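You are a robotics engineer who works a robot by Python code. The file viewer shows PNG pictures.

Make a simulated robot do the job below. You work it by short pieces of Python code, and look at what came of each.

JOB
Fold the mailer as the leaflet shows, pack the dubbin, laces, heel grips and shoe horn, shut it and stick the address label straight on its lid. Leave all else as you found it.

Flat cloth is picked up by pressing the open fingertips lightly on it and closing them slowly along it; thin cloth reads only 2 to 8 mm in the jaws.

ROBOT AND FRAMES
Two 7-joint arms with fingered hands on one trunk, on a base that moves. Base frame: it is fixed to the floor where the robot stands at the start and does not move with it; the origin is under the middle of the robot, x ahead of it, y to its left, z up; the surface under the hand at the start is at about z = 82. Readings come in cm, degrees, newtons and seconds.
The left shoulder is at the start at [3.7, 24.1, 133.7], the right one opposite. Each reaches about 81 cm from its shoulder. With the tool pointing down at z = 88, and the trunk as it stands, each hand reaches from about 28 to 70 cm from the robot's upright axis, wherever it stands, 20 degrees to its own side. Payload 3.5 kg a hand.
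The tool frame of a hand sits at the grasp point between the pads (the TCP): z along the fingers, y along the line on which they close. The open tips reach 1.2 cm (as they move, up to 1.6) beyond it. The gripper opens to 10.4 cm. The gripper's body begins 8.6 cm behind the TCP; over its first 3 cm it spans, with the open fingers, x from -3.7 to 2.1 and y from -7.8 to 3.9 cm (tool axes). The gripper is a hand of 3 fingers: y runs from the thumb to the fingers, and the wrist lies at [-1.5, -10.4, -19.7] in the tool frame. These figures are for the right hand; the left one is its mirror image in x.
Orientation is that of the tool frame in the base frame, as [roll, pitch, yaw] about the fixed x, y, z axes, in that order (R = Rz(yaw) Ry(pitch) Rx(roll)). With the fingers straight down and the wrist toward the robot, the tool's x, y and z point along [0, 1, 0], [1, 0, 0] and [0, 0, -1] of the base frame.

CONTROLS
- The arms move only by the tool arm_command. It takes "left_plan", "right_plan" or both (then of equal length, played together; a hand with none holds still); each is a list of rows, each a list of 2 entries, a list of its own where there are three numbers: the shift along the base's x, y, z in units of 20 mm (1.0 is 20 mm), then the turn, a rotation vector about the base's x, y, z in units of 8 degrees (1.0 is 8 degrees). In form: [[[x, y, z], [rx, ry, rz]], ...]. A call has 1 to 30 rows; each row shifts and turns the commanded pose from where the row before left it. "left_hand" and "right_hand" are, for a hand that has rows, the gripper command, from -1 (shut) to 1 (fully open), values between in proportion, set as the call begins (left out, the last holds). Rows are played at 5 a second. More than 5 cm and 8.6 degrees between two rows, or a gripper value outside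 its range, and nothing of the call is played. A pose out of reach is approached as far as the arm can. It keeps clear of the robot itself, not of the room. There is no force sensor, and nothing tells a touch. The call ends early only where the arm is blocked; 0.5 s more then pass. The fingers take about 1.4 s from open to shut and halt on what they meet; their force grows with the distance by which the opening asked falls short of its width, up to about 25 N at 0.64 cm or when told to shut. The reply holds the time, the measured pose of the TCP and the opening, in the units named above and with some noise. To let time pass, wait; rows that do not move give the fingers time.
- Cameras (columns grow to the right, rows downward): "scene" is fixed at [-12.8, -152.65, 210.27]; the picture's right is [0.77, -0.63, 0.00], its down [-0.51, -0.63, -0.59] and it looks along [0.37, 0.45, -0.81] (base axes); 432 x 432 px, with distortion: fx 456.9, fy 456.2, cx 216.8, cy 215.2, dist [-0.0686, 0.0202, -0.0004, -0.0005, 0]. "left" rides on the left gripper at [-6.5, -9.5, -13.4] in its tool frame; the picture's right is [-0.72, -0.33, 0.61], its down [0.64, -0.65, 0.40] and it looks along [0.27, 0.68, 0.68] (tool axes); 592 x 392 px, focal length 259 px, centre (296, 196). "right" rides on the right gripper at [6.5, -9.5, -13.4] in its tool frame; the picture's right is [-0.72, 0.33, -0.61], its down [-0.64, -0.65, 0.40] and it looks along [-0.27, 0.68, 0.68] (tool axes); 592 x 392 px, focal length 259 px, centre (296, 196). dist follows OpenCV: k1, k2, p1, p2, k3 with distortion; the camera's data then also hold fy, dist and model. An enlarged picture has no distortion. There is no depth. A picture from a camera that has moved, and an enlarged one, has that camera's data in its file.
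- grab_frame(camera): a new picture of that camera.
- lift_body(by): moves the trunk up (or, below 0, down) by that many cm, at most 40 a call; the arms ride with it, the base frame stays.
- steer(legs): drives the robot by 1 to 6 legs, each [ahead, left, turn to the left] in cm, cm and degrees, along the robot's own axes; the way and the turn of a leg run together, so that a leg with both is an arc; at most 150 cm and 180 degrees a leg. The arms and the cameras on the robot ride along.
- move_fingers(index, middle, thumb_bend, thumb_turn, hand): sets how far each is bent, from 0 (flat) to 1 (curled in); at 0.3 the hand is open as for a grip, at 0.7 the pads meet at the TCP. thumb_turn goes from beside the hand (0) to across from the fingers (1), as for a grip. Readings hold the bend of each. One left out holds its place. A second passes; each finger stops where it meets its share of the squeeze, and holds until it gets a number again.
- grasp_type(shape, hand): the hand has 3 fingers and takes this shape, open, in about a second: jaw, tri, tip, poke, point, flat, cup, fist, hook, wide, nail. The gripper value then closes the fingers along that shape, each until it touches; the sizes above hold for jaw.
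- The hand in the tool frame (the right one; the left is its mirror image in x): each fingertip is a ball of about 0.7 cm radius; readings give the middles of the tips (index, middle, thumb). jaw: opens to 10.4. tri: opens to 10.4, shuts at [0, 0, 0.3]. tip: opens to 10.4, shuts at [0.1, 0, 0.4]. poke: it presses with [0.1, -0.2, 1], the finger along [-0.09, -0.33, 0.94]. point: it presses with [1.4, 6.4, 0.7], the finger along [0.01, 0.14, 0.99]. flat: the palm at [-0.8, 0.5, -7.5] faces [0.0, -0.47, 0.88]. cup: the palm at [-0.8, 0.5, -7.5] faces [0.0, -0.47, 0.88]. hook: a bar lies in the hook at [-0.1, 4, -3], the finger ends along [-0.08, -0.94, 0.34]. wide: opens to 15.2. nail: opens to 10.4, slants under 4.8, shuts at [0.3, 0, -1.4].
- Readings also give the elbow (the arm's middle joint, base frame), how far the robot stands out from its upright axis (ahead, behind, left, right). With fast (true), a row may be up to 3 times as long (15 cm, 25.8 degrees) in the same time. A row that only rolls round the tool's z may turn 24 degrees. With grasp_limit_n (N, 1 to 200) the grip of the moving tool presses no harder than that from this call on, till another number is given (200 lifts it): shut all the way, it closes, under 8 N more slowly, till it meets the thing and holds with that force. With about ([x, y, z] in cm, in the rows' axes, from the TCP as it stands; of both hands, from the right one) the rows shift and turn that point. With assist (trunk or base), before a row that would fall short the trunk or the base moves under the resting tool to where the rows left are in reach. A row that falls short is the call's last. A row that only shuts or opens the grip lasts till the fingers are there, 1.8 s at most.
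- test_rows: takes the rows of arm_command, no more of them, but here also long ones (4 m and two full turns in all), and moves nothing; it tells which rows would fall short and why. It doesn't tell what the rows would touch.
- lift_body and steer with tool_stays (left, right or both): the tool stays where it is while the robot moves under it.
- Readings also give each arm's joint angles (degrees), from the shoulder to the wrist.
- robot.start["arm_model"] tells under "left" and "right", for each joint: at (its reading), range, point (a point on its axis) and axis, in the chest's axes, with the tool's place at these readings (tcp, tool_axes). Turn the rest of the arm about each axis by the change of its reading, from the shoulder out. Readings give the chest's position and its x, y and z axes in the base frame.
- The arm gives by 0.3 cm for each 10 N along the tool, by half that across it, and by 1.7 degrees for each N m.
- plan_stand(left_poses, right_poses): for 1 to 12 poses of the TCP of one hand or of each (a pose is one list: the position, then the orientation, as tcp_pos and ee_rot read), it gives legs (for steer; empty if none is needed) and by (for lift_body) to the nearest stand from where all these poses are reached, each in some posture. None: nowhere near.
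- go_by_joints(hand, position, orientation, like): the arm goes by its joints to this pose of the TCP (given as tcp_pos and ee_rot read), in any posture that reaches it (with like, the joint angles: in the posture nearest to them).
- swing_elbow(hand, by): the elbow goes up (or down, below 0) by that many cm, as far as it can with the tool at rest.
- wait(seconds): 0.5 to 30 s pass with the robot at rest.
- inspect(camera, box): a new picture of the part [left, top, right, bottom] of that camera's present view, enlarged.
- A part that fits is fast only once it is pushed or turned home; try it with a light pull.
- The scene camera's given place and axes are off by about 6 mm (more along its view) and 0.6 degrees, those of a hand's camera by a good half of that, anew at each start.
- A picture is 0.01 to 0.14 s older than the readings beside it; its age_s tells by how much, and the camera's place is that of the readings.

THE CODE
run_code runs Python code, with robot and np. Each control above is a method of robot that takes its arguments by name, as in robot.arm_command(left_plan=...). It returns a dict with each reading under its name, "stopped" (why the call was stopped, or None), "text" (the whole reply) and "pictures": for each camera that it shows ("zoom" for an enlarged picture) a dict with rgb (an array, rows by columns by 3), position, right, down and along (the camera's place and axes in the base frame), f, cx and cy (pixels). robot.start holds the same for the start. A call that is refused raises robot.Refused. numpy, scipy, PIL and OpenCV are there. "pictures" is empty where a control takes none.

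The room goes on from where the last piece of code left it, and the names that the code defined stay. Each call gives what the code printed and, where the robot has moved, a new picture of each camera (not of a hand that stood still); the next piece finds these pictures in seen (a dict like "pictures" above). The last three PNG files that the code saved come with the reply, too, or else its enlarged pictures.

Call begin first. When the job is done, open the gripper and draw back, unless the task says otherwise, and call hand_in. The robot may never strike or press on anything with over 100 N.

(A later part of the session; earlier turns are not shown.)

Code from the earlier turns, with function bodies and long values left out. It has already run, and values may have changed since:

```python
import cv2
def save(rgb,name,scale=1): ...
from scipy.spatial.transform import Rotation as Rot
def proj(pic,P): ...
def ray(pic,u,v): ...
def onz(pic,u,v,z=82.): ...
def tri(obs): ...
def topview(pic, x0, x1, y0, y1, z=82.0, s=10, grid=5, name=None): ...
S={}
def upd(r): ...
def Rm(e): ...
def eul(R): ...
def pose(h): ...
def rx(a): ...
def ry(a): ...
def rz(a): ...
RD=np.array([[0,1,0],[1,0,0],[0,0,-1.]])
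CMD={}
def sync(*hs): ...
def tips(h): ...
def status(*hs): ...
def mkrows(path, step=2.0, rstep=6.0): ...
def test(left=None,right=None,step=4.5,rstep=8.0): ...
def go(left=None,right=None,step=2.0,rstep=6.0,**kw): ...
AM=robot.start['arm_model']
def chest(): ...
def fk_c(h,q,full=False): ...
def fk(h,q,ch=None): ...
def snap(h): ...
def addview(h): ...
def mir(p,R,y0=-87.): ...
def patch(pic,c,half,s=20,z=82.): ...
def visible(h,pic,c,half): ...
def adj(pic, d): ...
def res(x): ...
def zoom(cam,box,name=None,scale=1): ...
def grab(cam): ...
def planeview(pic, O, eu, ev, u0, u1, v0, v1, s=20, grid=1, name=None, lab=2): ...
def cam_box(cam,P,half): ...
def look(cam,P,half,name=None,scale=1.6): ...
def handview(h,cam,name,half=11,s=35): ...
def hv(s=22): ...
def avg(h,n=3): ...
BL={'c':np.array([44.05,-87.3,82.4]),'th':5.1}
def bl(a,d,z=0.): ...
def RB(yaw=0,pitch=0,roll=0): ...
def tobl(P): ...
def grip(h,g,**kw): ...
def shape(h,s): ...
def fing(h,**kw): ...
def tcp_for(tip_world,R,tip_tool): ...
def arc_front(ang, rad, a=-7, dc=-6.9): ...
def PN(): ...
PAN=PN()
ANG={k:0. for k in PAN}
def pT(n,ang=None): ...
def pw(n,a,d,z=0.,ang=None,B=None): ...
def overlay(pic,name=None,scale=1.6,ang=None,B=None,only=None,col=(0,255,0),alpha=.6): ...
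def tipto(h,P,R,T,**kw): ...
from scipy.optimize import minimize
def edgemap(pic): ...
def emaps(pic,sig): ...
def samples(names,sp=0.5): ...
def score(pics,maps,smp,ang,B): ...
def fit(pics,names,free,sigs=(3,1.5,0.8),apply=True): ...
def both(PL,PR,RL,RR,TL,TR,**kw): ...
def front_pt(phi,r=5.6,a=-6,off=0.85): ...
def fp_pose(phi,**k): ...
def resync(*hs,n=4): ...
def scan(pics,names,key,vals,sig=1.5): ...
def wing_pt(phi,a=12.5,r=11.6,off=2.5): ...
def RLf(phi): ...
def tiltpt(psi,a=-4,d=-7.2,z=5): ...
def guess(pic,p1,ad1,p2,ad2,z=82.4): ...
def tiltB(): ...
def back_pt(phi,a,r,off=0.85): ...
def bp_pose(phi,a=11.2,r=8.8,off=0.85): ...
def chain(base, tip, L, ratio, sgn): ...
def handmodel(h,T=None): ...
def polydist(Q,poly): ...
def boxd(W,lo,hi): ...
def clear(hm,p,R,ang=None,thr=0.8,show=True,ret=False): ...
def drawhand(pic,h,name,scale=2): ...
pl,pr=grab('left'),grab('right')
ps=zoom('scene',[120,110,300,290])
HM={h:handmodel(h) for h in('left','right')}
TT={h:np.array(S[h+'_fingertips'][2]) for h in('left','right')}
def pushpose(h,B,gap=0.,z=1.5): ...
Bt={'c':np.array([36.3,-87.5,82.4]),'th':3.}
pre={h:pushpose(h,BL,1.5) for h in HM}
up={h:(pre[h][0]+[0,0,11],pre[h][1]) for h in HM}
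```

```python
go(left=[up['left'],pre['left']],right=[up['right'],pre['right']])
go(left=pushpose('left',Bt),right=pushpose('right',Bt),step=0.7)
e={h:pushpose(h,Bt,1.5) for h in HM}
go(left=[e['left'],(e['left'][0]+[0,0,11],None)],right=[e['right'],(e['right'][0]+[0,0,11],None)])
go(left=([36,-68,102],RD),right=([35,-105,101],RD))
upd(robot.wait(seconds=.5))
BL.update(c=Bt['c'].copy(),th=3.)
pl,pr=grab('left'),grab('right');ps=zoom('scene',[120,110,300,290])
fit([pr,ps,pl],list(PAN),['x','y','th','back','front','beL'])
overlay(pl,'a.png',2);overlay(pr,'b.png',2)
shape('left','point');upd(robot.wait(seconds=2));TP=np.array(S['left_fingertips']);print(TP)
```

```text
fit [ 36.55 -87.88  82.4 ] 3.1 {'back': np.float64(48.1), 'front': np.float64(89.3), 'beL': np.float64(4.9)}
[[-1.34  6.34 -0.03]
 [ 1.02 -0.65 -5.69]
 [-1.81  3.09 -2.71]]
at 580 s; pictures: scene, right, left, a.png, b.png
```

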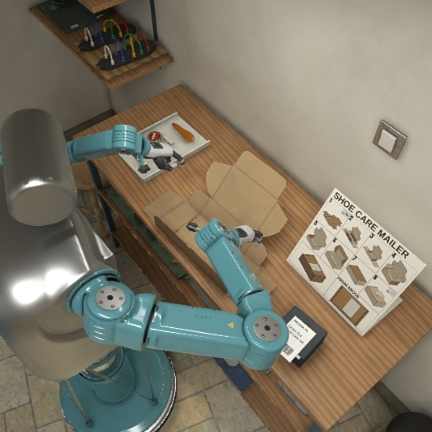

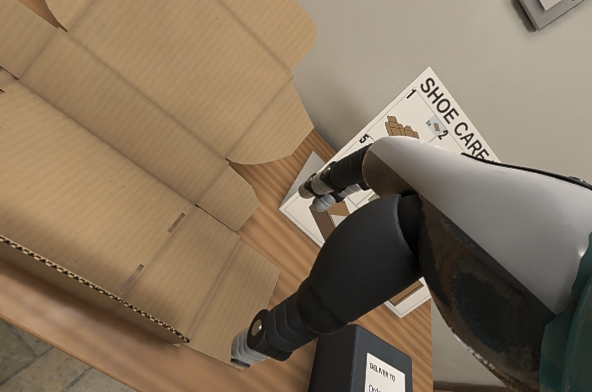

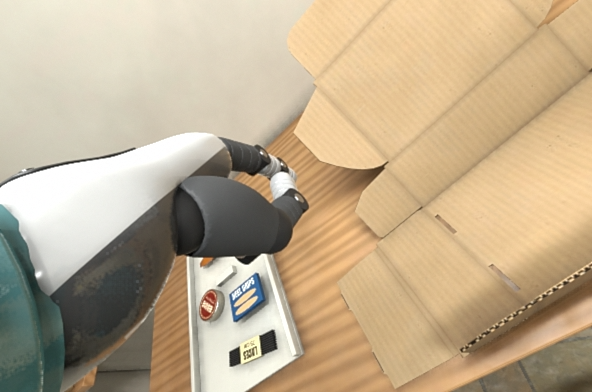

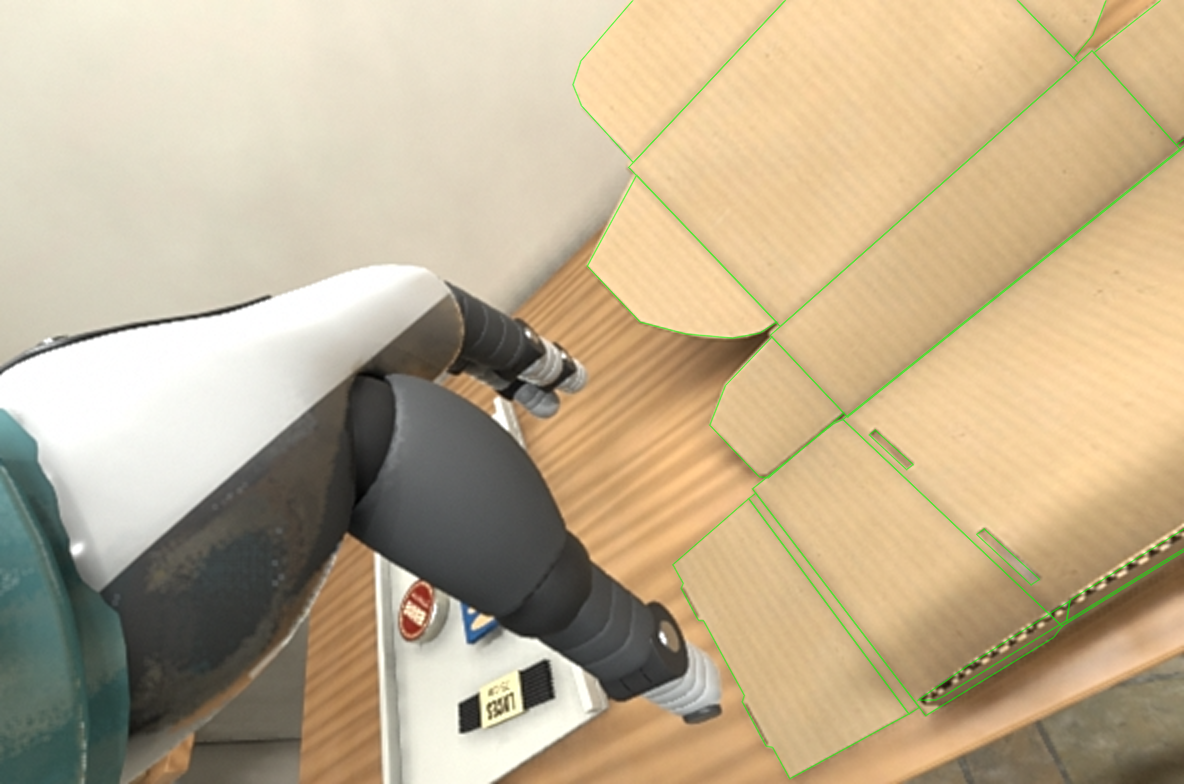

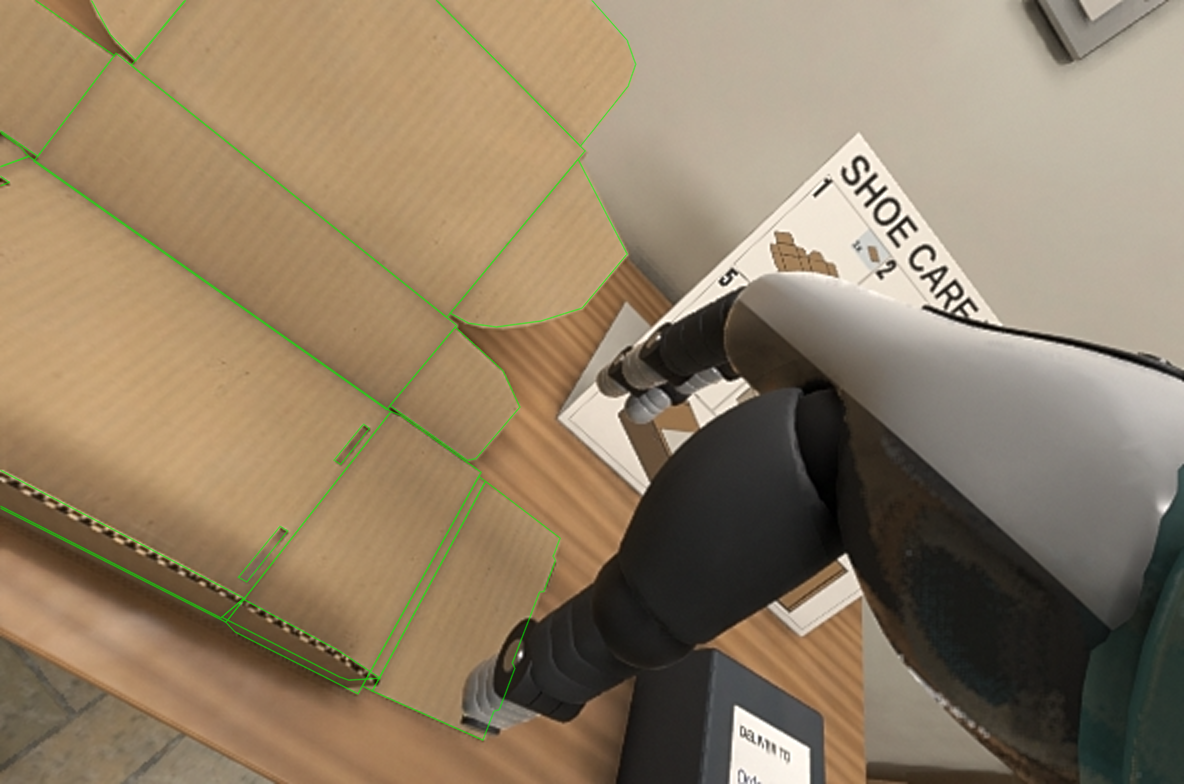

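```python
WR={'right':np.array([-1.5,-10.4,-19.7]),'left':np.array([1.5,-10.4,-19.7])}
def A(**k): a=dict(ANG);a.update(k);return a
shapes={'point':TP,'P2':np.array([[-1.12,9.6,-2.52],[1.04,10.56,-2.01],[-1.67,2.98,-2.55]]),
 'idx':np.array([[-1.12,9.6,-2.52],[1.02,-0.65,-5.69],[-1.67,2.98,-2.55]]),
 'out':np.array([[-1.12,9.6,-2.52],[1.04,10.56,-2.01],[-10.8,-2.9,-8.0]]),
 'jaw':np.array([[-1.12,9.6,-2.52],[1.04,10.56,-2.01],[0,-5.9,0.2]])}
def Rpan(phi,x): return rz(BL['th'])@ry(90-phi+x[2])@rz(-90+x[0])@ry(x[1])@RD
def mincl(hm,p,R,ang,skip):
    res=clear(hm,p,R,ang,ret=True);lab=np.array(hm[2]);m=1e3;pen=0
    for n,d in res.items():
        d=np.where(np.isin(lab,skip[1]),9,d) if n in skip[0] else d
        need=1.2 if n.isupper() else 0.35
        pen+=np.maximum(need-d,0).max()**2;m=min(m,d.min())
    return pen,m
sh=np.array([0.,-63,124])
for nm,T in shapes.items():
    hm=handmodel('left',T);x=np.array([-8.,-25,0]);print(nm)
    for phi in (48,70,95,115,136):
        P=back_pt(phi,9.3,7.6)
        def f(x):
            R=Rpan(phi,x);p=tcp_for(P,R,T[0]);pen,m=mincl(hm,p,R,A(back=phi,beL=0),(('back','lid'),('itip','i2')))
            return pen*200+np.linalg.norm(p+R@WR['left']-sh)*0.3+0.0005*np.sum((x-[-8,-20,0])**2)
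        x=minimize(f,x,method='Nelder-Mead',options={'initial_simplex':np.vstack([x,x+np.eye(3)*10]),'maxfev':150}).x
        R=Rpan(phi,x);p=tcp_for(P,R,T[0]);w=p+R@WR['left']
        print('  ',phi,x.round(0),w,round(np.linalg.norm(w-sh),1),clear(hm,p,R,A(back=phi,beL=0),thr=.4))
```

```text
point
   48 [  7. -23.  14.] [ 57.22 -54.2   93.99] 65.2 lid-itip:0.06 back-itip:0.15 lid-i2:0.16 lid-i1:0.35 beL-t2:0.35 wL-ttip:0.35 wL-i1:0.35
   70 [  7. -21.  14.] [ 52.04 -54.77  99.39] 58.1 lid-itip:0.06 back-itip:0.15 lid-i2:0.16 lid-i1:0.35 wL-ttip:0.35 wL-i1:0.36
   95 [ 7. -4. 11.] [ 44.99 -59.86 108.31] 47.8 lid-itip:0.06 back-itip:0.15 lid-i2:0.15 lid-i1:0.35 wL-ttip:0.35
   115 [ 6.  6. 10.] [ 35.89 -63.63 110.45] 38.4 lid-itip:0.06 back-itip:0.15 lid-i2:0.15 lid-i1:0.35 wL-ttip:0.35
   136 [ 4. 12. 10.] [ 25.86 -66.72 107.8 ] 30.7 lid-itip:0.06 back-itip:0.15 lid-i2:0.15 lid-i1:0.35 wL-ttip:0.35
P2
   48 [ -9. -11.   9.] [ 61.55 -54.89  90.75] 70.4 lid-itip:0.06 lid-i2:0.14 back-itip:0.15 lid-i1:0.35 beL-ttip:0.35 wL-i1:0.35 wL-i2:0.35
   70 [ -9. -12.   9.] [ 56.87 -55.02  97.3 ] 63.3 lid-itip:0.06 lid-i2:0.14 back-itip:0.15 lid-i1:0.35 beL-ttip:0.35 wL-i1:0.35 wL-i2:0.35
   95 [22. -0. 19.] [ 41.39 -58.63 107.74] 44.7 lid-itip:0.06 back-itip:0.15 lid-i2:0.17 lid-i1:0.34 wL-i1:0.36
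   115 [29.  8. 18.] [ 31.46 -62.35 108.58] 35.0 lid-itip:0.06 back-itip:0.15 lid-i2:0.2 lid-i0:0.35 wL-i0:0.35 wL-palm:0.35
   136 [13. 21. 11.] [ 24.14 -66.38 107.09] 29.7 lid-itip:0.06 back-itip:0.15 lid-i2:0.16 lid-i1:0.35 wL-ttip:0.35 lid-i0:0.36 wL-i0:0.36
idx
   48 [ -9. -11.   9.] [ 61.55 -54.89  90.75] 70.4 lid-itip:0.06 lid-i2:0.14 back-itip:0.15 lid-i1:0.35 beL-ttip:0.35 wL-i1:0.35 wL-i2:0.35
   70 [ -9. -12.   9.] [ 56.87 -55.02  97.3 ] 63.3 lid-itip:0.06 lid-i2:0.14 back-itip:0.15 lid-i1:0.35 beL-ttip:0.35 wL-i1:0.35 wL-i2:0.35
   95 [28. -1. 21.] [ 39.88 -59.3  108.22] 43.0 lid-itip:0.06 back-itip:0.15 lid-i2:0.18 lid-i1:0.35 wL-i0:0.35 wL-palm:0.36 wL-i1:0.36
   115 [28.  8. 18.] [ 31.54 -62.27 108.55] 35.1 lid-itip:0.06 back-itip:0.15 lid-i2:0.2 lid-i0:0.35 wL-i0:0.35 wL-palm:0.4
   136 [13. 21. 11.] [ 24.14 -66.37 107.09] 29.7 lid-itip:0.06 back-itip:0.15 lid-i2:0.16 lid-i1:0.35 wL-ttip:0.35 lid-i0:0.36 wL-i0:0.36
out
   48 [ 26. -28.  35.] [ 51.28 -53.52  97.49] 58.5 lid-itip:0.06 back-itip:0.15 lid-i2:0.17 wL-i2:0.33 wL-i0:0.34 wL-i1:0.39
   70 [ 26. -23.  32.] [ 46.05 -54.33 101.03] 52.2 lid-itip:0.06 back-itip:0.15 lid-i2:0.17 wL-i0:0.34 wL-i2:0.34 lid-i1:0.35 wL-i1:0.35
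   95 [28.  0. 20.] [ 39.96 -59.47 108.42] 43.0 lid-itip:0.06 back-itip:0.15 lid-i2:0.18 lid-i1:0.35 wL-i0:0.35 wL-palm:0.35 wL-i1:0.36
   115 [30.  6. 20.] [ 31.35 -61.94 108.17] 35.1 lid-itip:0.06 back-itip:0.15 lid-i2:0.21 wL-palm:0.35 wL-i0:0.38 lid-i0:0.39
   136 [12. 21. 11.] [ 24.46 -66.38 107.33] 29.8 lid-itip:0.06 back-itip:0.15 lid-i2:0.16 lid-i1:0.35 wL-t0:0.35 lid-i0:0.4 wL-i0:0.4
jaw
   48 [ 26. -28.  35.] [ 51.28 -53.52  97.49] 58.5 lid-itip:0.06 back-itip:0.15 lid-i2:0.17 wL-i2:0.33 wL-i0:0.34 wL-i1:0.39
   70 [ 26. -23.  32.] [ 46.05 -54.33 101.03] 52.2 lid-itip:0.06 back-itip:0.15 lid-i2:0.17 wL-i0:0.34 wL-i2:0.34 lid-i1:0.35 wL-i1:0.35
   95 [28.  0. 20.] [ 39.96 -59.47 108.42] 43.0 lid-itip:0.06 back-itip:0.15 lid-i2:0.18 lid-i1:0.35 wL-i0:0.35 wL-palm:0.35 wL-i1:0.36
   115 [29.  8. 18.] [ 31.45 -62.31 108.54] 35.1 lid-itip:0.06 back-itip:0.15 lid-i2:0.2 lid-i0:0.35 wL-i0:0.35 wL-palm:0.35
   136 [13. 22. 11.] [ 24.06 -66.82 107.3 ] 29.5 lid-itip:0.06 back-itip:0.15 lid-i2:0.16 lid-i0:0.35 lid-i1:0.35 wL-i0:0.35
at 580 s; pictures: none, as the robot has not moved
```

```python
HM['left']=handmodel('left',TP)
def bk(phi,a=9.3,r=7.4,off=0.85):
    x=[np.interp(phi,[48,90],[0,-8]),-20,np.interp(phi,[48,90,136],[10,10,25])]
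    R=Rpan(phi,x);return tcp_for(back_pt(phi,a,r,off),R,TP[0]),R
for phi in(48,60,75,90,105,120,137):
    p,R=bk(phi);print(phi,p+R@WR['left'],clear(HM['left'],p,R,A(back=phi,beL=0),thr=.9))
for a in(22,18,15,12): print(a,clear(HM['left'],*bk(48,a,off=1.5),thr=.6))
holdR=(bl(-21.5,0.3,0.4),RB(28))
for phi in(90,115,137): print(clear(HM['right'],*holdR,A(back=phi),thr=1.5))
go(left=(bl(30,5,20),RB(-60)),right=(bl(-21.5,0.3,14),RB(28)))
upd(robot.steer(legs=[[7,3,-15]],tool_stays='both'));upd(robot.lift_body(by=-13,tool_stays='both'))
resync('left','right');print(S['robot x, y, heading'],S['chest position']);status()
pth=[(bk(48,22,off=1.5)[0]+[0,0,8],bk(48)[1]),bk(48,22,off=1.5),bk(48,off=1.5)]+[bk(p) for p in(60,75,90,105,120,137)]
print(test(left=pth));print(test(right=holdR))
```

```text
48 [ 59.28 -54.84  92.88] lid-itip:0.07 back-itip:0.09 lid-i2:0.15 lid-i1:0.3 wL-i1:0.32 beL-t2:0.33 back-i2:0.42 wL-i2:0.42 wL-itip:0.47
60 [ 57.4  -55.07  95.69] lid-itip:0.07 back-itip:0.09 lid-i2:0.15 lid-i1:0.33 wL-i1:0.34 beL-t2:0.42 back-i2:0.43 wL-i2:0.43 wL-itip:0.47
75 [ 54.44 -55.45  98.77] lid-itip:0.07 back-itip:0.09 lid-i2:0.16 lid-i1:0.36 wL-i1:0.38 back-i2:0.43 wL-i2:0.43 wL-itip:0.47 beL-t2:0.59
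90 [ 50.86 -55.91 101.26] lid-itip:0.07 back-itip:0.09 lid-i2:0.16 lid-i1:0.39 wL-i1:0.41 back-i2:0.43 wL-i2:0.44 wL-itip:0.47 beL-t2:0.8
105 [ 46.77 -56.13 102.47] lid-itip:0.07 back-itip:0.09 lid-i2:0.21 back-i2:0.47 wL-itip:0.47 wL-i2:0.48 lid-i1:0.58 wL-i1:0.6 beL-t2:0.8
120 [ 42.57 -56.36 102.77] lid-itip:0.07 back-itip:0.09 lid-i2:0.26 wL-itip:0.47 back-i2:0.49 wL-i2:0.52 lid-i1:0.77 beL-t2:0.79 wL-i1:0.79
137 [ 37.85 -56.62 102.05] lid-itip:0.07 back-itip:0.09 lid-i2:0.31 wL-itip:0.47 back-i2:0.52 wL-i2:0.56 beL-t2:0.77
22 
18 
15 
12 
siR-mtip:-0.7 soR-itip:-0.57 TABLE-mtip:-0.55 TABLE-itip:-0.42 siR-ttip:-0.4 stR-itip:-0.32 TABLE-ttip:-0.25 stR-mtip:-0.24 siR-m2:-0.13
siR-mtip:-0.7 soR-itip:-0.57 TABLE-mtip:-0.55 beR-i0:-0.52 beR-i1:-0.49 TABLE-itip:-0.42 siR-ttip:-0.4 stR-itip:-0.32 TABLE-ttip:-0.25
siR-mtip:-0.7 soR-itip:-0.57 TABLE-mtip:-0.55 TABLE-itip:-0.42 siR-ttip:-0.4 beR-i2:-0.35 stR-itip:-0.32 TABLE-ttip:-0.25 stR-mtip:-0.24
[-5.46, -85.47, -9.3] [0.4, -86.73, 116.07]
left p [ 39.79 -57.64 102.41] err [ 0.  0. -0.] roterr [-0. -0.  0.] w 0.01 bend [0.29, 1.0, 1.0, 0.87] 
   tips [[42.15, -63.67, 102.43], [40.26, -56.55, 108.11], [39.96, -61.22, 105.11]] 
   q [28.0, 108.3, -17.0, 121.8, 123.3, -49.1, -29.8] elbow [10.43, -34.78, 124.77]
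right p [  38.23 -109.23   96.39] err [ 0.   -0.   -0.01] roterr [-0.  0.  0.] w 9.75 bend [0.3, 0.3, 0.35, 0.97] 
   tips [[42.89, -105.73, 96.12], [43.85, -107.21, 95.99], [33.17, -112.25, 96.29]] 
   q [98.3, 58.8, -87.8, 125.3, 71.8, -58.7, 31.4] elbow [12.45, -137.78, 115.41]
left hand would fall short: row 8, 9, 10 (row 8: joint 6 at its end (1 is at the shoulder); short by 0.4 cm and 2.0 degrees; another posture of the arm reaches the last pose; with assist the robot looks for a place from which the rows are in reach)
left fingertips at the last pose, as now bent (base frame): [[38.2, -78.5, 88.0], [40.0, -70.2, 92.0], [37.6, -74.5, 89.3]]
every row is in reach
right fingertips at the last pose, as now bent (base frame): [[42.6, -105.8, 82.4], [43.6, -107.2, 82.3], [32.9, -112.3, 82.6]]
at 591 s; pictures: scene, right, left
```

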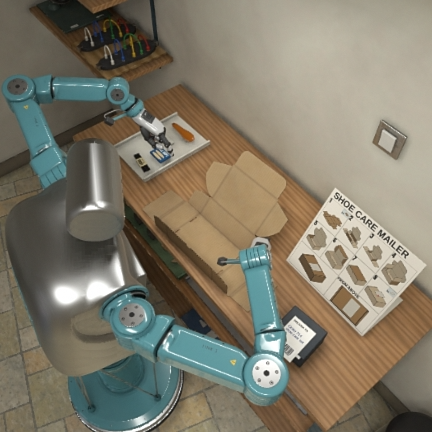

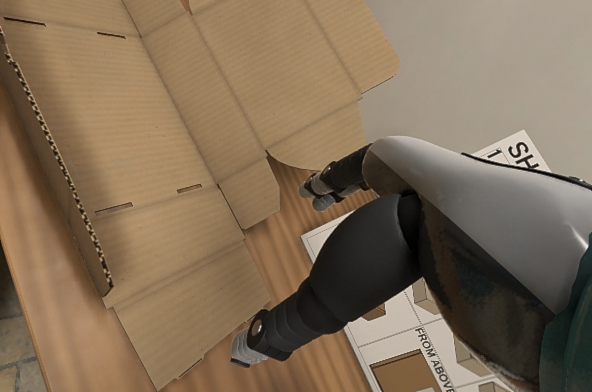

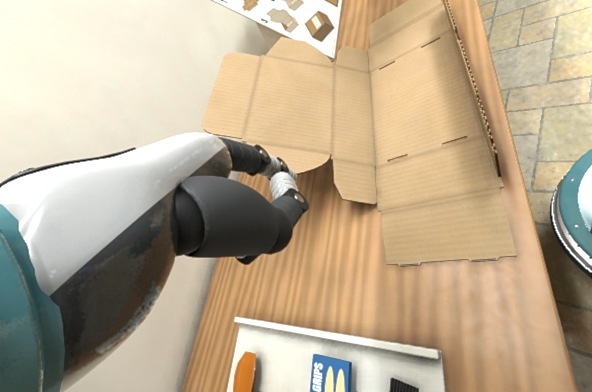

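```python
holdR=(bl(-23.2,0.2,0.4),RB(16))
for phi in(90,115,137): print(clear(HM['right'],*holdR,A(back=phi),thr=1.5).replace('siR','').replace('TABLE',''))
print([(n,round(min(clear(HM['right'],*holdR,A(back=phi),ret=True)[n].min() for phi in range(90,140,5)),2)) for n in('beR','wR','lid','tuck','feR')])
def ik(h,p,R,q0,ch=None,it=60):
    q=np.array(q0,float);lo,hi=np.array(AM[h]['range']).T
    for i in range(it):
        P,T,pts,axs=fk(h,q,ch)
        e=np.r_[p-P,Rot.from_matrix(R@T.T).as_rotvec()*20]
        if np.linalg.norm(e)<0.02: break
        J=np.vstack([np.cross(axs,P-pts).T,axs.T*20])
        Wt=np.where(((q<=lo+1e-6)|(q>=hi-1e-6)),0.05,1.)
        dq=Wt*(J.T@np.linalg.solve((J*Wt)@J.T+np.eye(6)*1.0,e));dq=np.degrees(dq);dq*=min(1,15/abs(dq).max())
        q=np.clip(q+dq,lo,hi)
    return q,np.linalg.norm(e),pts
def track(h,path,q=None):
    q=S[h+'_joint angles'] if q is None else q
    for p,R in path:
        q,e,pts=ik(h,np.array(p),R,q);print('  ',np.round(q),round(e,2),'elbow',pts[3].round(0))
    return q
track('left',pth)
for k in range(1,4): print(k,test(left=pth[:k])[:260])
```

```text
-mtip:-0.7 -itip:-0.57 -mtip:-0.55 -itip:-0.42 -ttip:-0.4 -ttip:-0.25 -m2:-0.13 -i2:0.01 -m2:0.02
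-mtip:-0.7 -itip:-0.57 -mtip:-0.55 -itip:-0.42 -ttip:-0.4 -ttip:-0.25 -m2:-0.13 -i2:0.01 -m2:0.02
-mtip:-0.7 -itip:-0.57 -mtip:-0.55 -itip:-0.42 -ttip:-0.4 -ttip:-0.25 -m2:-0.13 -i2:0.01 -m2:0.02
[('beR', np.float64(2.15)), ('wR', np.float64(4.38)), ('lid', np.float64(8.15)), ('tuck', np.float64(8.34)), ('feR', np.float64(5.64))]
   [ -66.  131.   60.   40.  164. -103.  -66.] 15.02 elbow [ 31. -46. 120.]
   [-66. 132.  57.  39. 164. -98. -74.] 21.85 elbow [ 31. -46. 120.]
   [-66. 139.  61.  52. 164. -82. -66.] 21.66 elbow [ 33. -49. 120.]
   [-66. 136.  58.  61. 164. -74. -75.] 17.11 elbow [ 32. -48. 120.]
   [-66. 132.  55.  72. 164. -64. -86.] 12.28 elbow [ 31. -46. 120.]
   [-66. 127.  53.  84. 164. -54. -97.] 7.4 elbow [ 29. -44. 119.]
   [ -66.  121.   49.   96.  164.  -43. -103.] 3.26 elbow [ 27. -42. 118.]
   [ -66.  116.   46.  107.  163.  -32. -109.] 0.0 elbow [ 25. -40. 118.]
   [ -66.  110.   44.  117.  156.  -19. -115.] 0.01 elbow [ 23. -38. 117.]
1 left hand would fall short: row 8 (row 8: joint 6 at its end (1 is at the shoulder); short by 0.4 cm and 2.0 degrees; the last pose is in reach with the trunk moved by -10.0 cm; with assist the robot looks for a place from which the rows are in reach)
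left fin
2 left hand would fall short: row 8, 9, 10 (row 8: joint 6 at its end (1 is at the shoulder); short by 0.4 cm and 2.0 degrees; the last pose is in reach with the trunk moved by -15.0 cm; with assist the robot looks for a place from which the rows are in reach)
l
3 left hand would fall short: row 8, 9, 10 (row 8: joint 6 at its end (1 is at the shoulder); short by 0.4 cm and 2.0 degrees; the last pose is in reach with the trunk moved by -10.0 cm; with assist the robot looks for a place from which the rows are in reach)
l
at 594 s; pictures: scene
```

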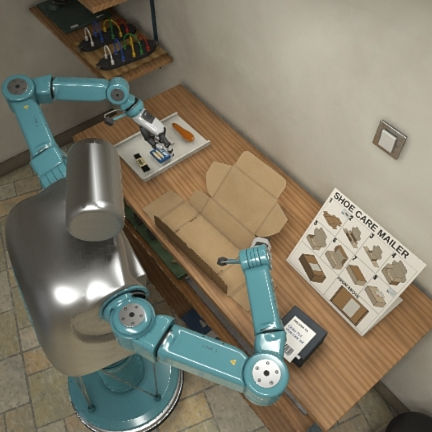

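```python
r=upd(robot.steer(legs=[[-1,10,-5]],tool_stays='both'));print(r['text'][:200],S['robot x, y, heading'])
shape('left','jaw');fing('left',index=0,middle=0);upd(robot.wait(seconds=2.5))
resync('left','right');TP=np.array(S['left_fingertips']);print(TP);HM['left']=handmodel('left',TP)
def bk(phi,a=9.3,r=7.4,off=0.85):
    x=[np.interp(phi,[48,80,137],[12,4,0]),-27,np.interp(phi,[48,90,136],[24,15,20])]
    R=Rpan(phi,x);return tcp_for(back_pt(phi,a,r,off),R,TP[0]),R
for phi in(48,60,75,90,105,120,137):
    p,R=bk(phi);print(phi,p+R@WR['left'],clear(HM['left'],p,R,A(back=phi,beL=0),thr=.9))
for a in(22,18,15,12): print(a,clear(HM['left'],*bk(48,a,off=1.5),thr=.6))
pth=[(bk(48,22,off=1.5)[0]+[0,0,8],bk(48)[1]),bk(48,22,off=1.5),bk(48,off=1.5)]+[bk(p) for p in(60,75,90,105,120,137)]
print(test(left=pth));print(test(right=holdR));status()
```

```text
t: 598.5
left_tcp_pos: [39.78, -57.65, 102.42]
left_ee_rot: [180.0, -0.4, 33.2]
left_width: 0.01
left_shape: point
left_bend: [0.29, 1.0, 1.0, 0.87]
left_fingertips: [[-1.34, 6.34, -0.03], [1.02, -0.6 [-4.46, -75.72, -14.0]
[[-1.22  9.55 -2.48]
 [ 1.15 10.58 -1.85]
 [ 0.04 -5.92  0.13]]
48 [ 51.98 -52.09  92.25] lid-itip:0.07 back-itip:0.09 lid-i2:0.17 wL-i2:0.31 back-i2:0.38 wL-i1:0.46 wL-itip:0.47 lid-i1:0.48
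60 [ 50.26 -52.08  93.26] siL-ttip:-0.05 lid-itip:0.07 back-itip:0.09 TABLE-ttip:0.1 lid-i2:0.17 wL-i2:0.3 siL-t2:0.35 back-i2:0.38 wL-i1:0.46
75 [ 48.22 -52.16  94.32] TABLE-t2:-0.72 TABLE-ttip:-0.7 siL-t2:-0.68 lid-itip:0.07 back-itip:0.09 lid-i2:0.16 siL-ttip:0.18 wL-i2:0.29 back-i2:0.37
90 [ 45.42 -52.34  95.48] siL-t2:-0.78 TABLE-t2:-0.72 TABLE-ttip:-0.7 lid-itip:0.07 back-itip:0.09 siL-t1:0.14 lid-i2:0.15 wL-i2:0.26 TABLE-t1:0.29
105 [ 42.55 -52.52  95.93] TABLE-t2:-0.72 TABLE-ttip:-0.7 siL-t2:-0.57 siL-t1:-0.06 lid-itip:0.07 back-itip:0.09 TABLE-t1:0.09 lid-i2:0.17 wL-i2:0.3
120 [ 39.65 -52.71  95.76] TABLE-t2:-0.72 TABLE-ttip:-0.7 siL-t2:-0.63 siL-t1:-0.3 TABLE-t1:-0.15 lid-itip:0.07 back-itip:0.09 lid-i2:0.19 wL-i2:0.33
137 [ 36.5  -52.94  94.83] TABLE-t2:-0.72 siL-t2:-0.71 TABLE-ttip:-0.7 siL-t1:-0.6 TABLE-t1:-0.45 lid-itip:0.07 back-itip:0.09 lid-i2:0.21 wL-i2:0.35
22 TRAY-t2:-0.39 TRAY-t1:-0.33 TRAY-ttip:-0.18
18 
15 
12 
every row is in reach
left fingertips at the last pose, as now bent (base frame): [[38.3, -78.6, 88.2], [40.4, -79.7, 89.2], [42.9, -65.6, 80.4]]
every row is in reach
right fingertips at the last pose, as now bent (base frame): [[43.3, -108.6, 82.5], [44.0, -110.2, 82.4], [32.5, -113.0, 82.7]]
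left p [ 39.78 -57.58 102.26] err [0. 0. 0.] roterr [0. 0. 0.] w 14.37 bend [0.0, 0.0, 0.31, 0.99] 
   tips [[43.96, -66.25, 104.75], [46.51, -65.82, 104.13], [36.58, -52.6, 102.12]] 
   q [18.7, 117.2, -7.1, 135.2, 115.7, -36.3, -7.3] elbow [16.58, -28.48, 128.92]
right p [  38.21 -109.12   96.26] err [0. 0. 0.] roterr [-0.  0.  0.] w 9.75 bend [0.3, 0.3, 0.35, 0.97] 
   tips [[42.88, -105.63, 96.0], [43.84, -107.11, 95.87], [33.15, -112.13, 96.15]] 
   q [97.3, 65.1, -85.8, 116.1, 85.4, -55.3, 7.3] elbow [6.09, -130.16, 115.06]
at 606 s; pictures: scene, left
```

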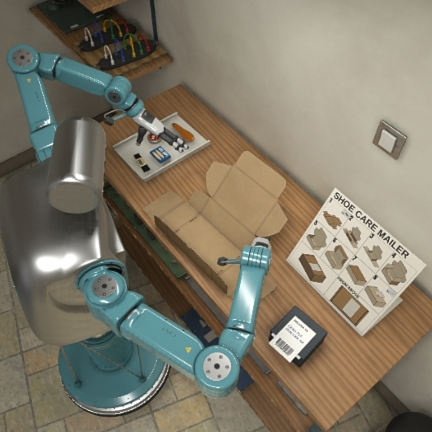

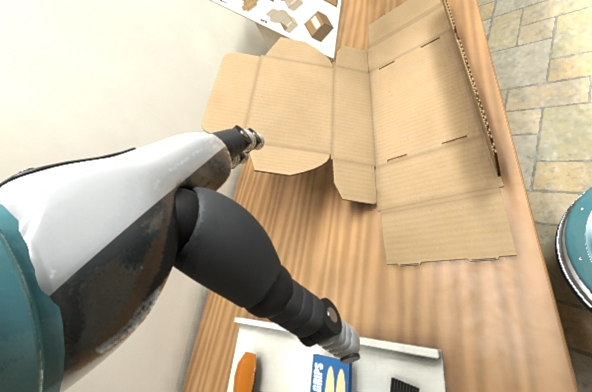

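```python
def bk(phi,a=9.3,r=7.4,off=0.85):
    x=[np.interp(phi,[48,80,137],[12,4,0]),np.interp(phi,[48,75],[-20,-8]),np.interp(phi,[48,90,136],[24,15,20])]
    R=Rpan(phi,x);return tcp_for(back_pt(phi,a,r,off),R,TP[0]),R
for phi in(48,60,75,90,105,120,137):
    p,R=bk(phi);print(phi,p+R@WR['left'],clear(HM['left'],p,R,A(back=phi,beL=0),thr=.9))
for a in(19,15,12): print(a,clear(HM['left'],*bk(48,a,off=1.5),thr=.9))
a0=bk(48,19,r=8.5,off=1.5)
for dz in (2,4,6,8): print(dz,clear(HM['left'],a0[0]+[0,0,dz],a0[1],thr=.9))
pth=[(a0[0]+[0,0,8],a0[1]),a0,bk(48,off=1.5)]+[bk(p) for p in(60,75,90,105,120,137)]
t=test(left=pth);print(t)
if t.startswith('every'):
    go(right=(holdR[0]+[0,0,2.5],holdR[1]));go(right=holdR,step=.6)
    go(left=pth[:2]);go(left=pth[2],step=1.2);status()
    look('left',tips('left')[0],8,'a.png');zoom('scene',[120,110,300,290],'b.png',2)
```

```text
48 [ 54.91 -52.87  93.32] lid-itip:0.07 back-itip:0.09 lid-i2:0.2 wL-i2:0.37 back-i2:0.42 wL-itip:0.47 lid-i1:0.49 wL-i1:0.49
60 [ 54.71 -53.75  96.34] lid-itip:0.07 back-itip:0.09 lid-i2:0.2 wL-i2:0.41 back-i2:0.44 wL-itip:0.47 lid-i1:0.49 wL-i1:0.49
75 [ 53.04 -55.33 100.83] lid-itip:0.07 back-itip:0.09 lid-i2:0.2 wL-i2:0.44 back-i2:0.45 wL-itip:0.47 lid-i1:0.48 wL-i1:0.48
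90 [ 47.86 -55.65 103.15] lid-itip:0.07 back-itip:0.09 lid-i2:0.18 lid-i1:0.39 wL-i1:0.39 wL-i2:0.42 back-i2:0.43 wL-itip:0.47
105 [ 43.09 -55.93 103.92] lid-itip:0.07 back-itip:0.09 lid-i2:0.2 wL-i2:0.44 back-i2:0.45 lid-i1:0.47 wL-i1:0.47 wL-itip:0.47
120 [ 38.28 -56.23 103.6 ] lid-itip:0.07 back-itip:0.09 lid-i2:0.21 wL-i2:0.45 back-i2:0.46 wL-itip:0.47 lid-i1:0.54 wL-i1:0.54
137 [ 33.06 -56.57 101.95] lid-itip:0.07 back-itip:0.09 lid-i2:0.23 back-i2:0.47 wL-itip:0.47 wL-i2:0.47 lid-i1:0.63 wL-i1:0.63
19 
15 
12 beL-itip:0.86
2 
4 
6 
8 
every row is in reach
left fingertips at the last pose, as now bent (base frame): [[38.2, -78.5, 88.1], [40.5, -79.5, 88.8], [40.6, -63.3, 84.5]]
left p [ 43.42 -70.08  85.07] err [-0.02 -0.1   0.07] roterr [ 0.18 -0.16 -0.25] w 14.37 bend [0.0, 0.0, 0.31, 0.99] 
   tips [[49.13, -78.01, 86.88], [49.99, -78.63, 84.44], [40.74, -64.8, 85.22]] 
   q [46.0, 35.9, -34.8, 68.0, 114.1, -87.6, -16.7] elbow [29.81, -42.64, 96.41]
right p [  38.31 -111.05   83.44] err [ 0.3  -0.02  0.64] roterr [ 0.17 -1.1  -0.  ] w 10.36 bend [0.3, 0.3, 0.3, 0.97] 
   tips [[43.6, -108.58, 83.28], [44.26, -110.14, 83.12], [32.65, -113.01, 83.17]] 
   q [81.7, 64.6, -93.0, 113.7, 57.5, -40.2, 27.7] elbow [5.6, -129.52, 110.23]
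at 618 s; pictures: scene, right, left, a.png, b.png
```

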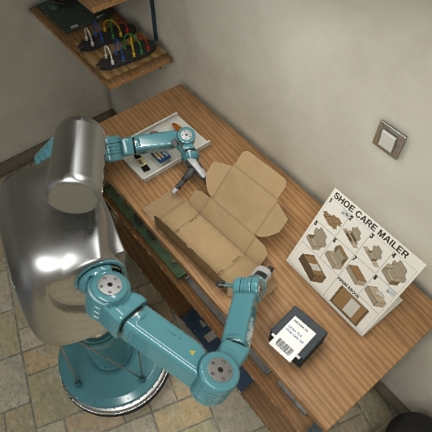

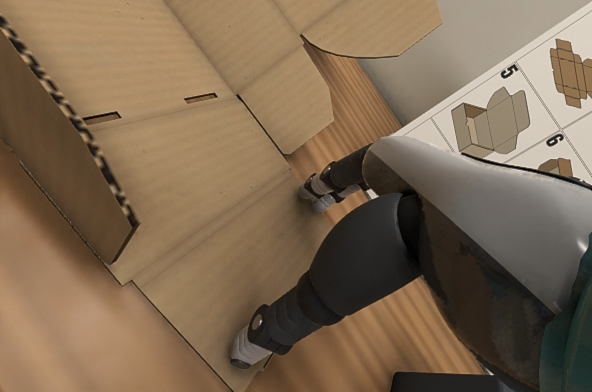

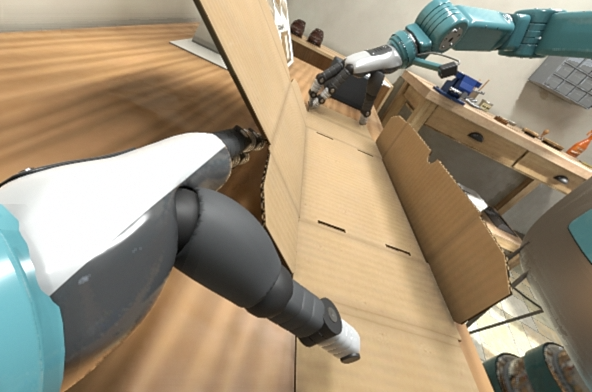

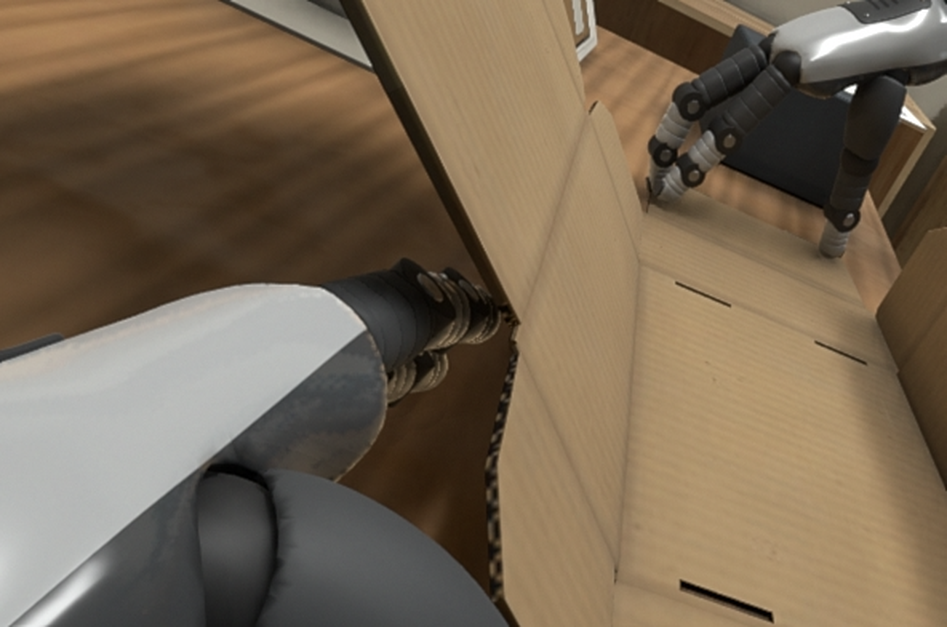

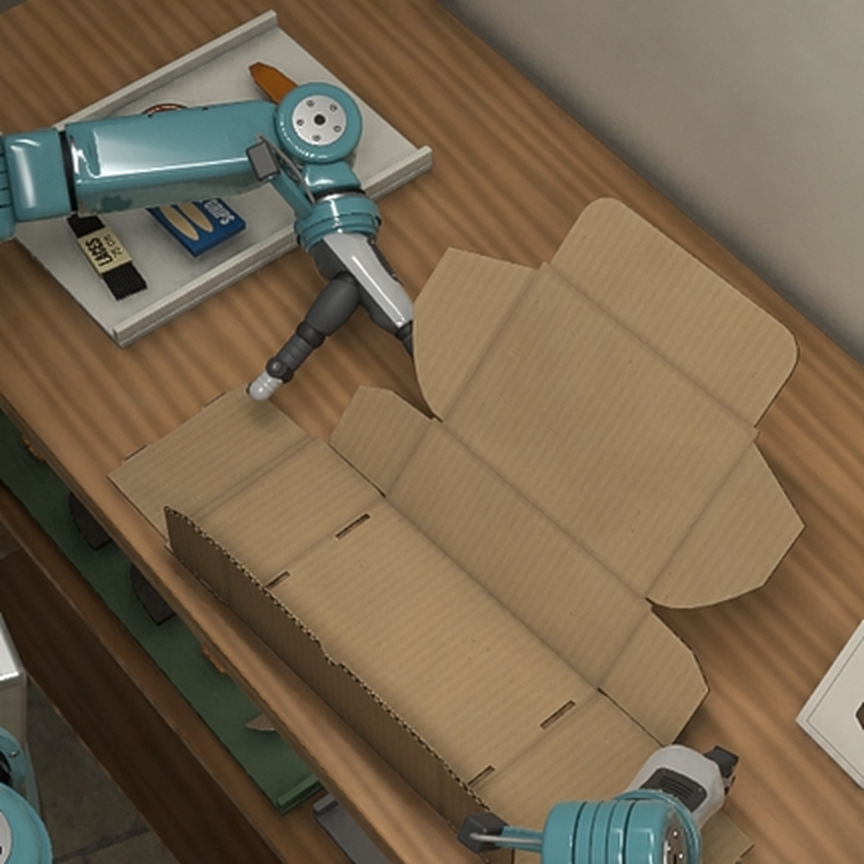

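```python
def meas(free,names=None,box=(120,110,310,300),show=True,cams=('left','right')):
    global pl,pr,ps
    upd(robot.wait(seconds=.5))
    pl,pr=grab('left'),grab('right');ps=zoom('scene',list(box))
    pics=[ps]+[{'left':pl,'right':pr}[c] for c in cams]
    if free: fit(pics,names or list(PAN),free)
    if show: overlay(ps,'a.png',2);overlay(pl,'b.png',1.8);overlay(pr,'c.png',1.8)
go(left=[bk(p) for p in range(48,74,5)],step=0.8,rstep=4)
look('left',tips('left')[0],12,'d.png');p73=grab('left')
go(left=[bk(p) for p in range(78,99,5)],step=0.8,rstep=4);status()
ANG['back']=92;ANG['beL']=2
meas(['x','y','th','back'])
```

```text
left p [ 42.72 -69.14  85.98] err [ 0.01 -0.08  0.06] roterr [0.02 0.04 0.13] w 13.96 bend [0.04, 0.0, 0.31, 0.99] 
   tips [[42.84, -78.11, 89.42], [45.37, -79.16, 89.02], [42.02, -63.33, 85.07]] 
   q [38.5, 49.7, -32.0, 110.2, 87.6, -69.7, -31.3] elbow [26.34, -35.72, 98.71]
right p [  38.2  -110.8    83.21] err [0.19 0.23 0.41] roterr [ 0.23 -0.66  0.4 ] w 9.24 bend [0.3, 0.31, 0.38, 0.97] 
   tips [[43.47, -108.3, 83.01], [44.06, -109.89, 82.81], [32.87, -112.61, 83.05]] 
   q [81.9, 64.3, -93.2, 113.4, 58.4, -40.5, 26.9] elbow [5.83, -129.87, 110.14]
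fit [ 33.61 -88.9   82.4 ] 10.18 {'back': np.float64(98.9)}
at 625 s; pictures: scene, right, left, a.png, b.png, c.png
```

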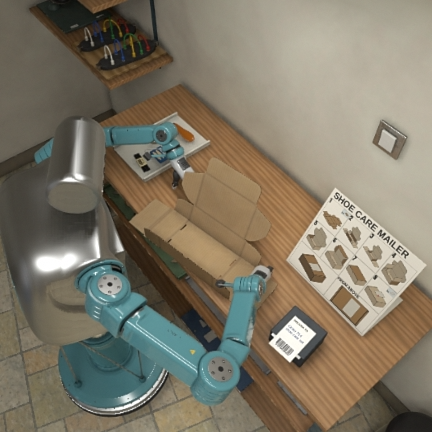

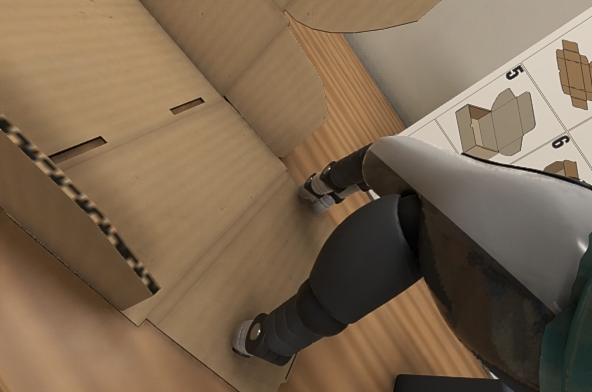

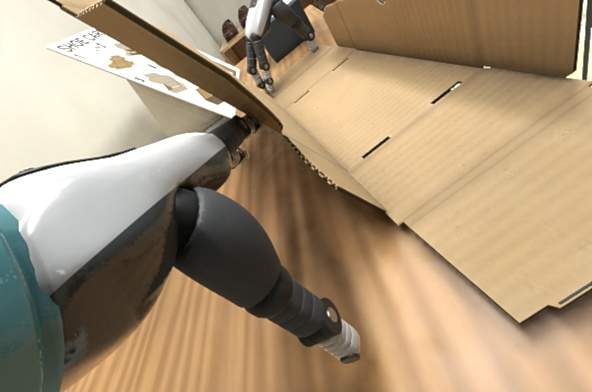

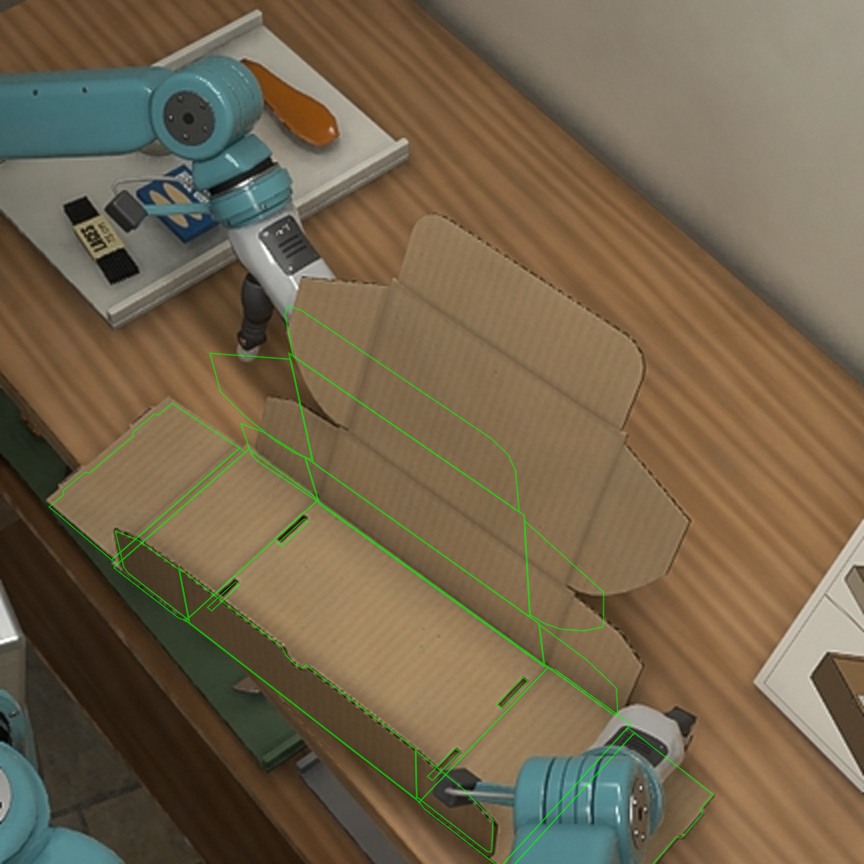

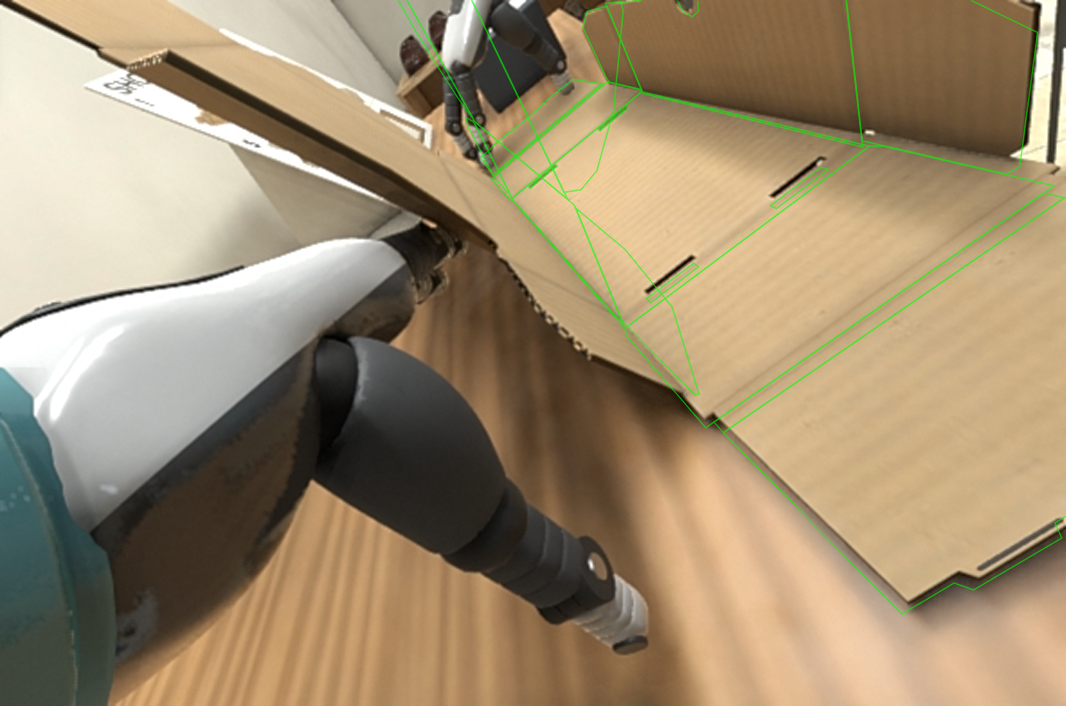

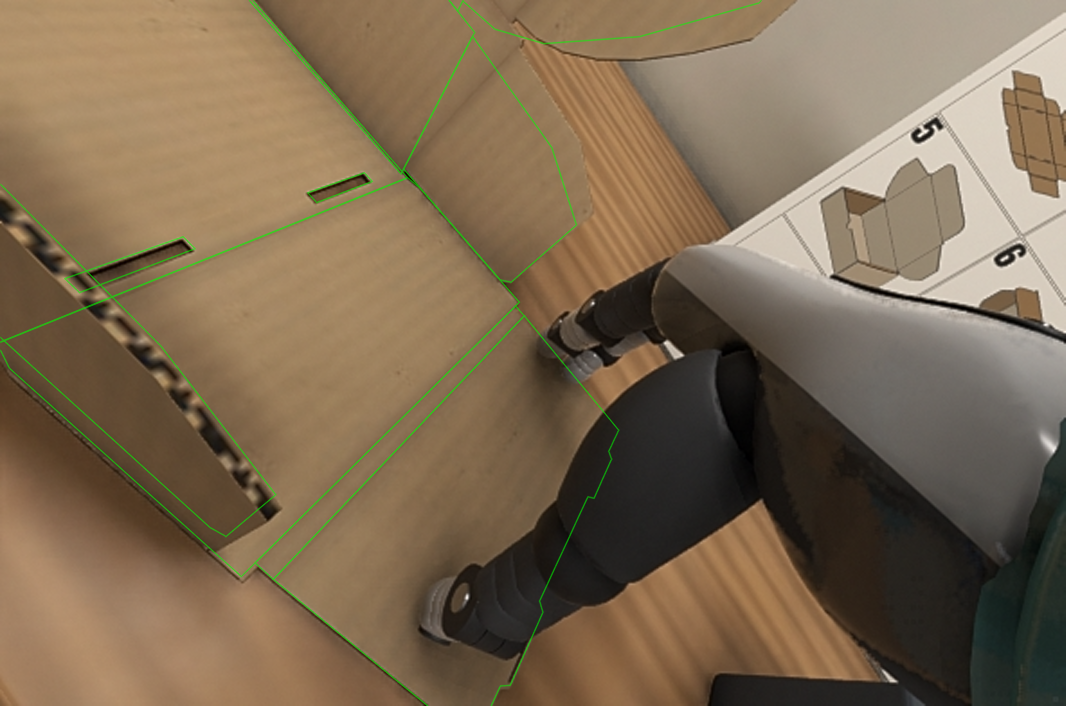

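```python
BLold={'c':np.array([36.55,-87.88,82.4]),'th':3.1}
BLnew=dict(BL);BL.update(BLold)
go(left=[bk(p) for p in range(90,55,-5)]+[bk(58,19,8.5,1.5)],step=1.2)
go(left=(CMD['left'][0]+[-2,3,10],None))
BL.update(BLnew)
go(right=(CMD['right'][0]+[0,0,3],None),step=1);go(right=([34,-106,99],RB(0)))
ANG['back']=48
meas(['x','y','th','back'])
```

```text
fit [ 33.15 -89.11  82.4 ] 11.34 {'back': np.float64(56.0)}
at 638 s; pictures: scene, right, left, a.png, b.png, c.png
```

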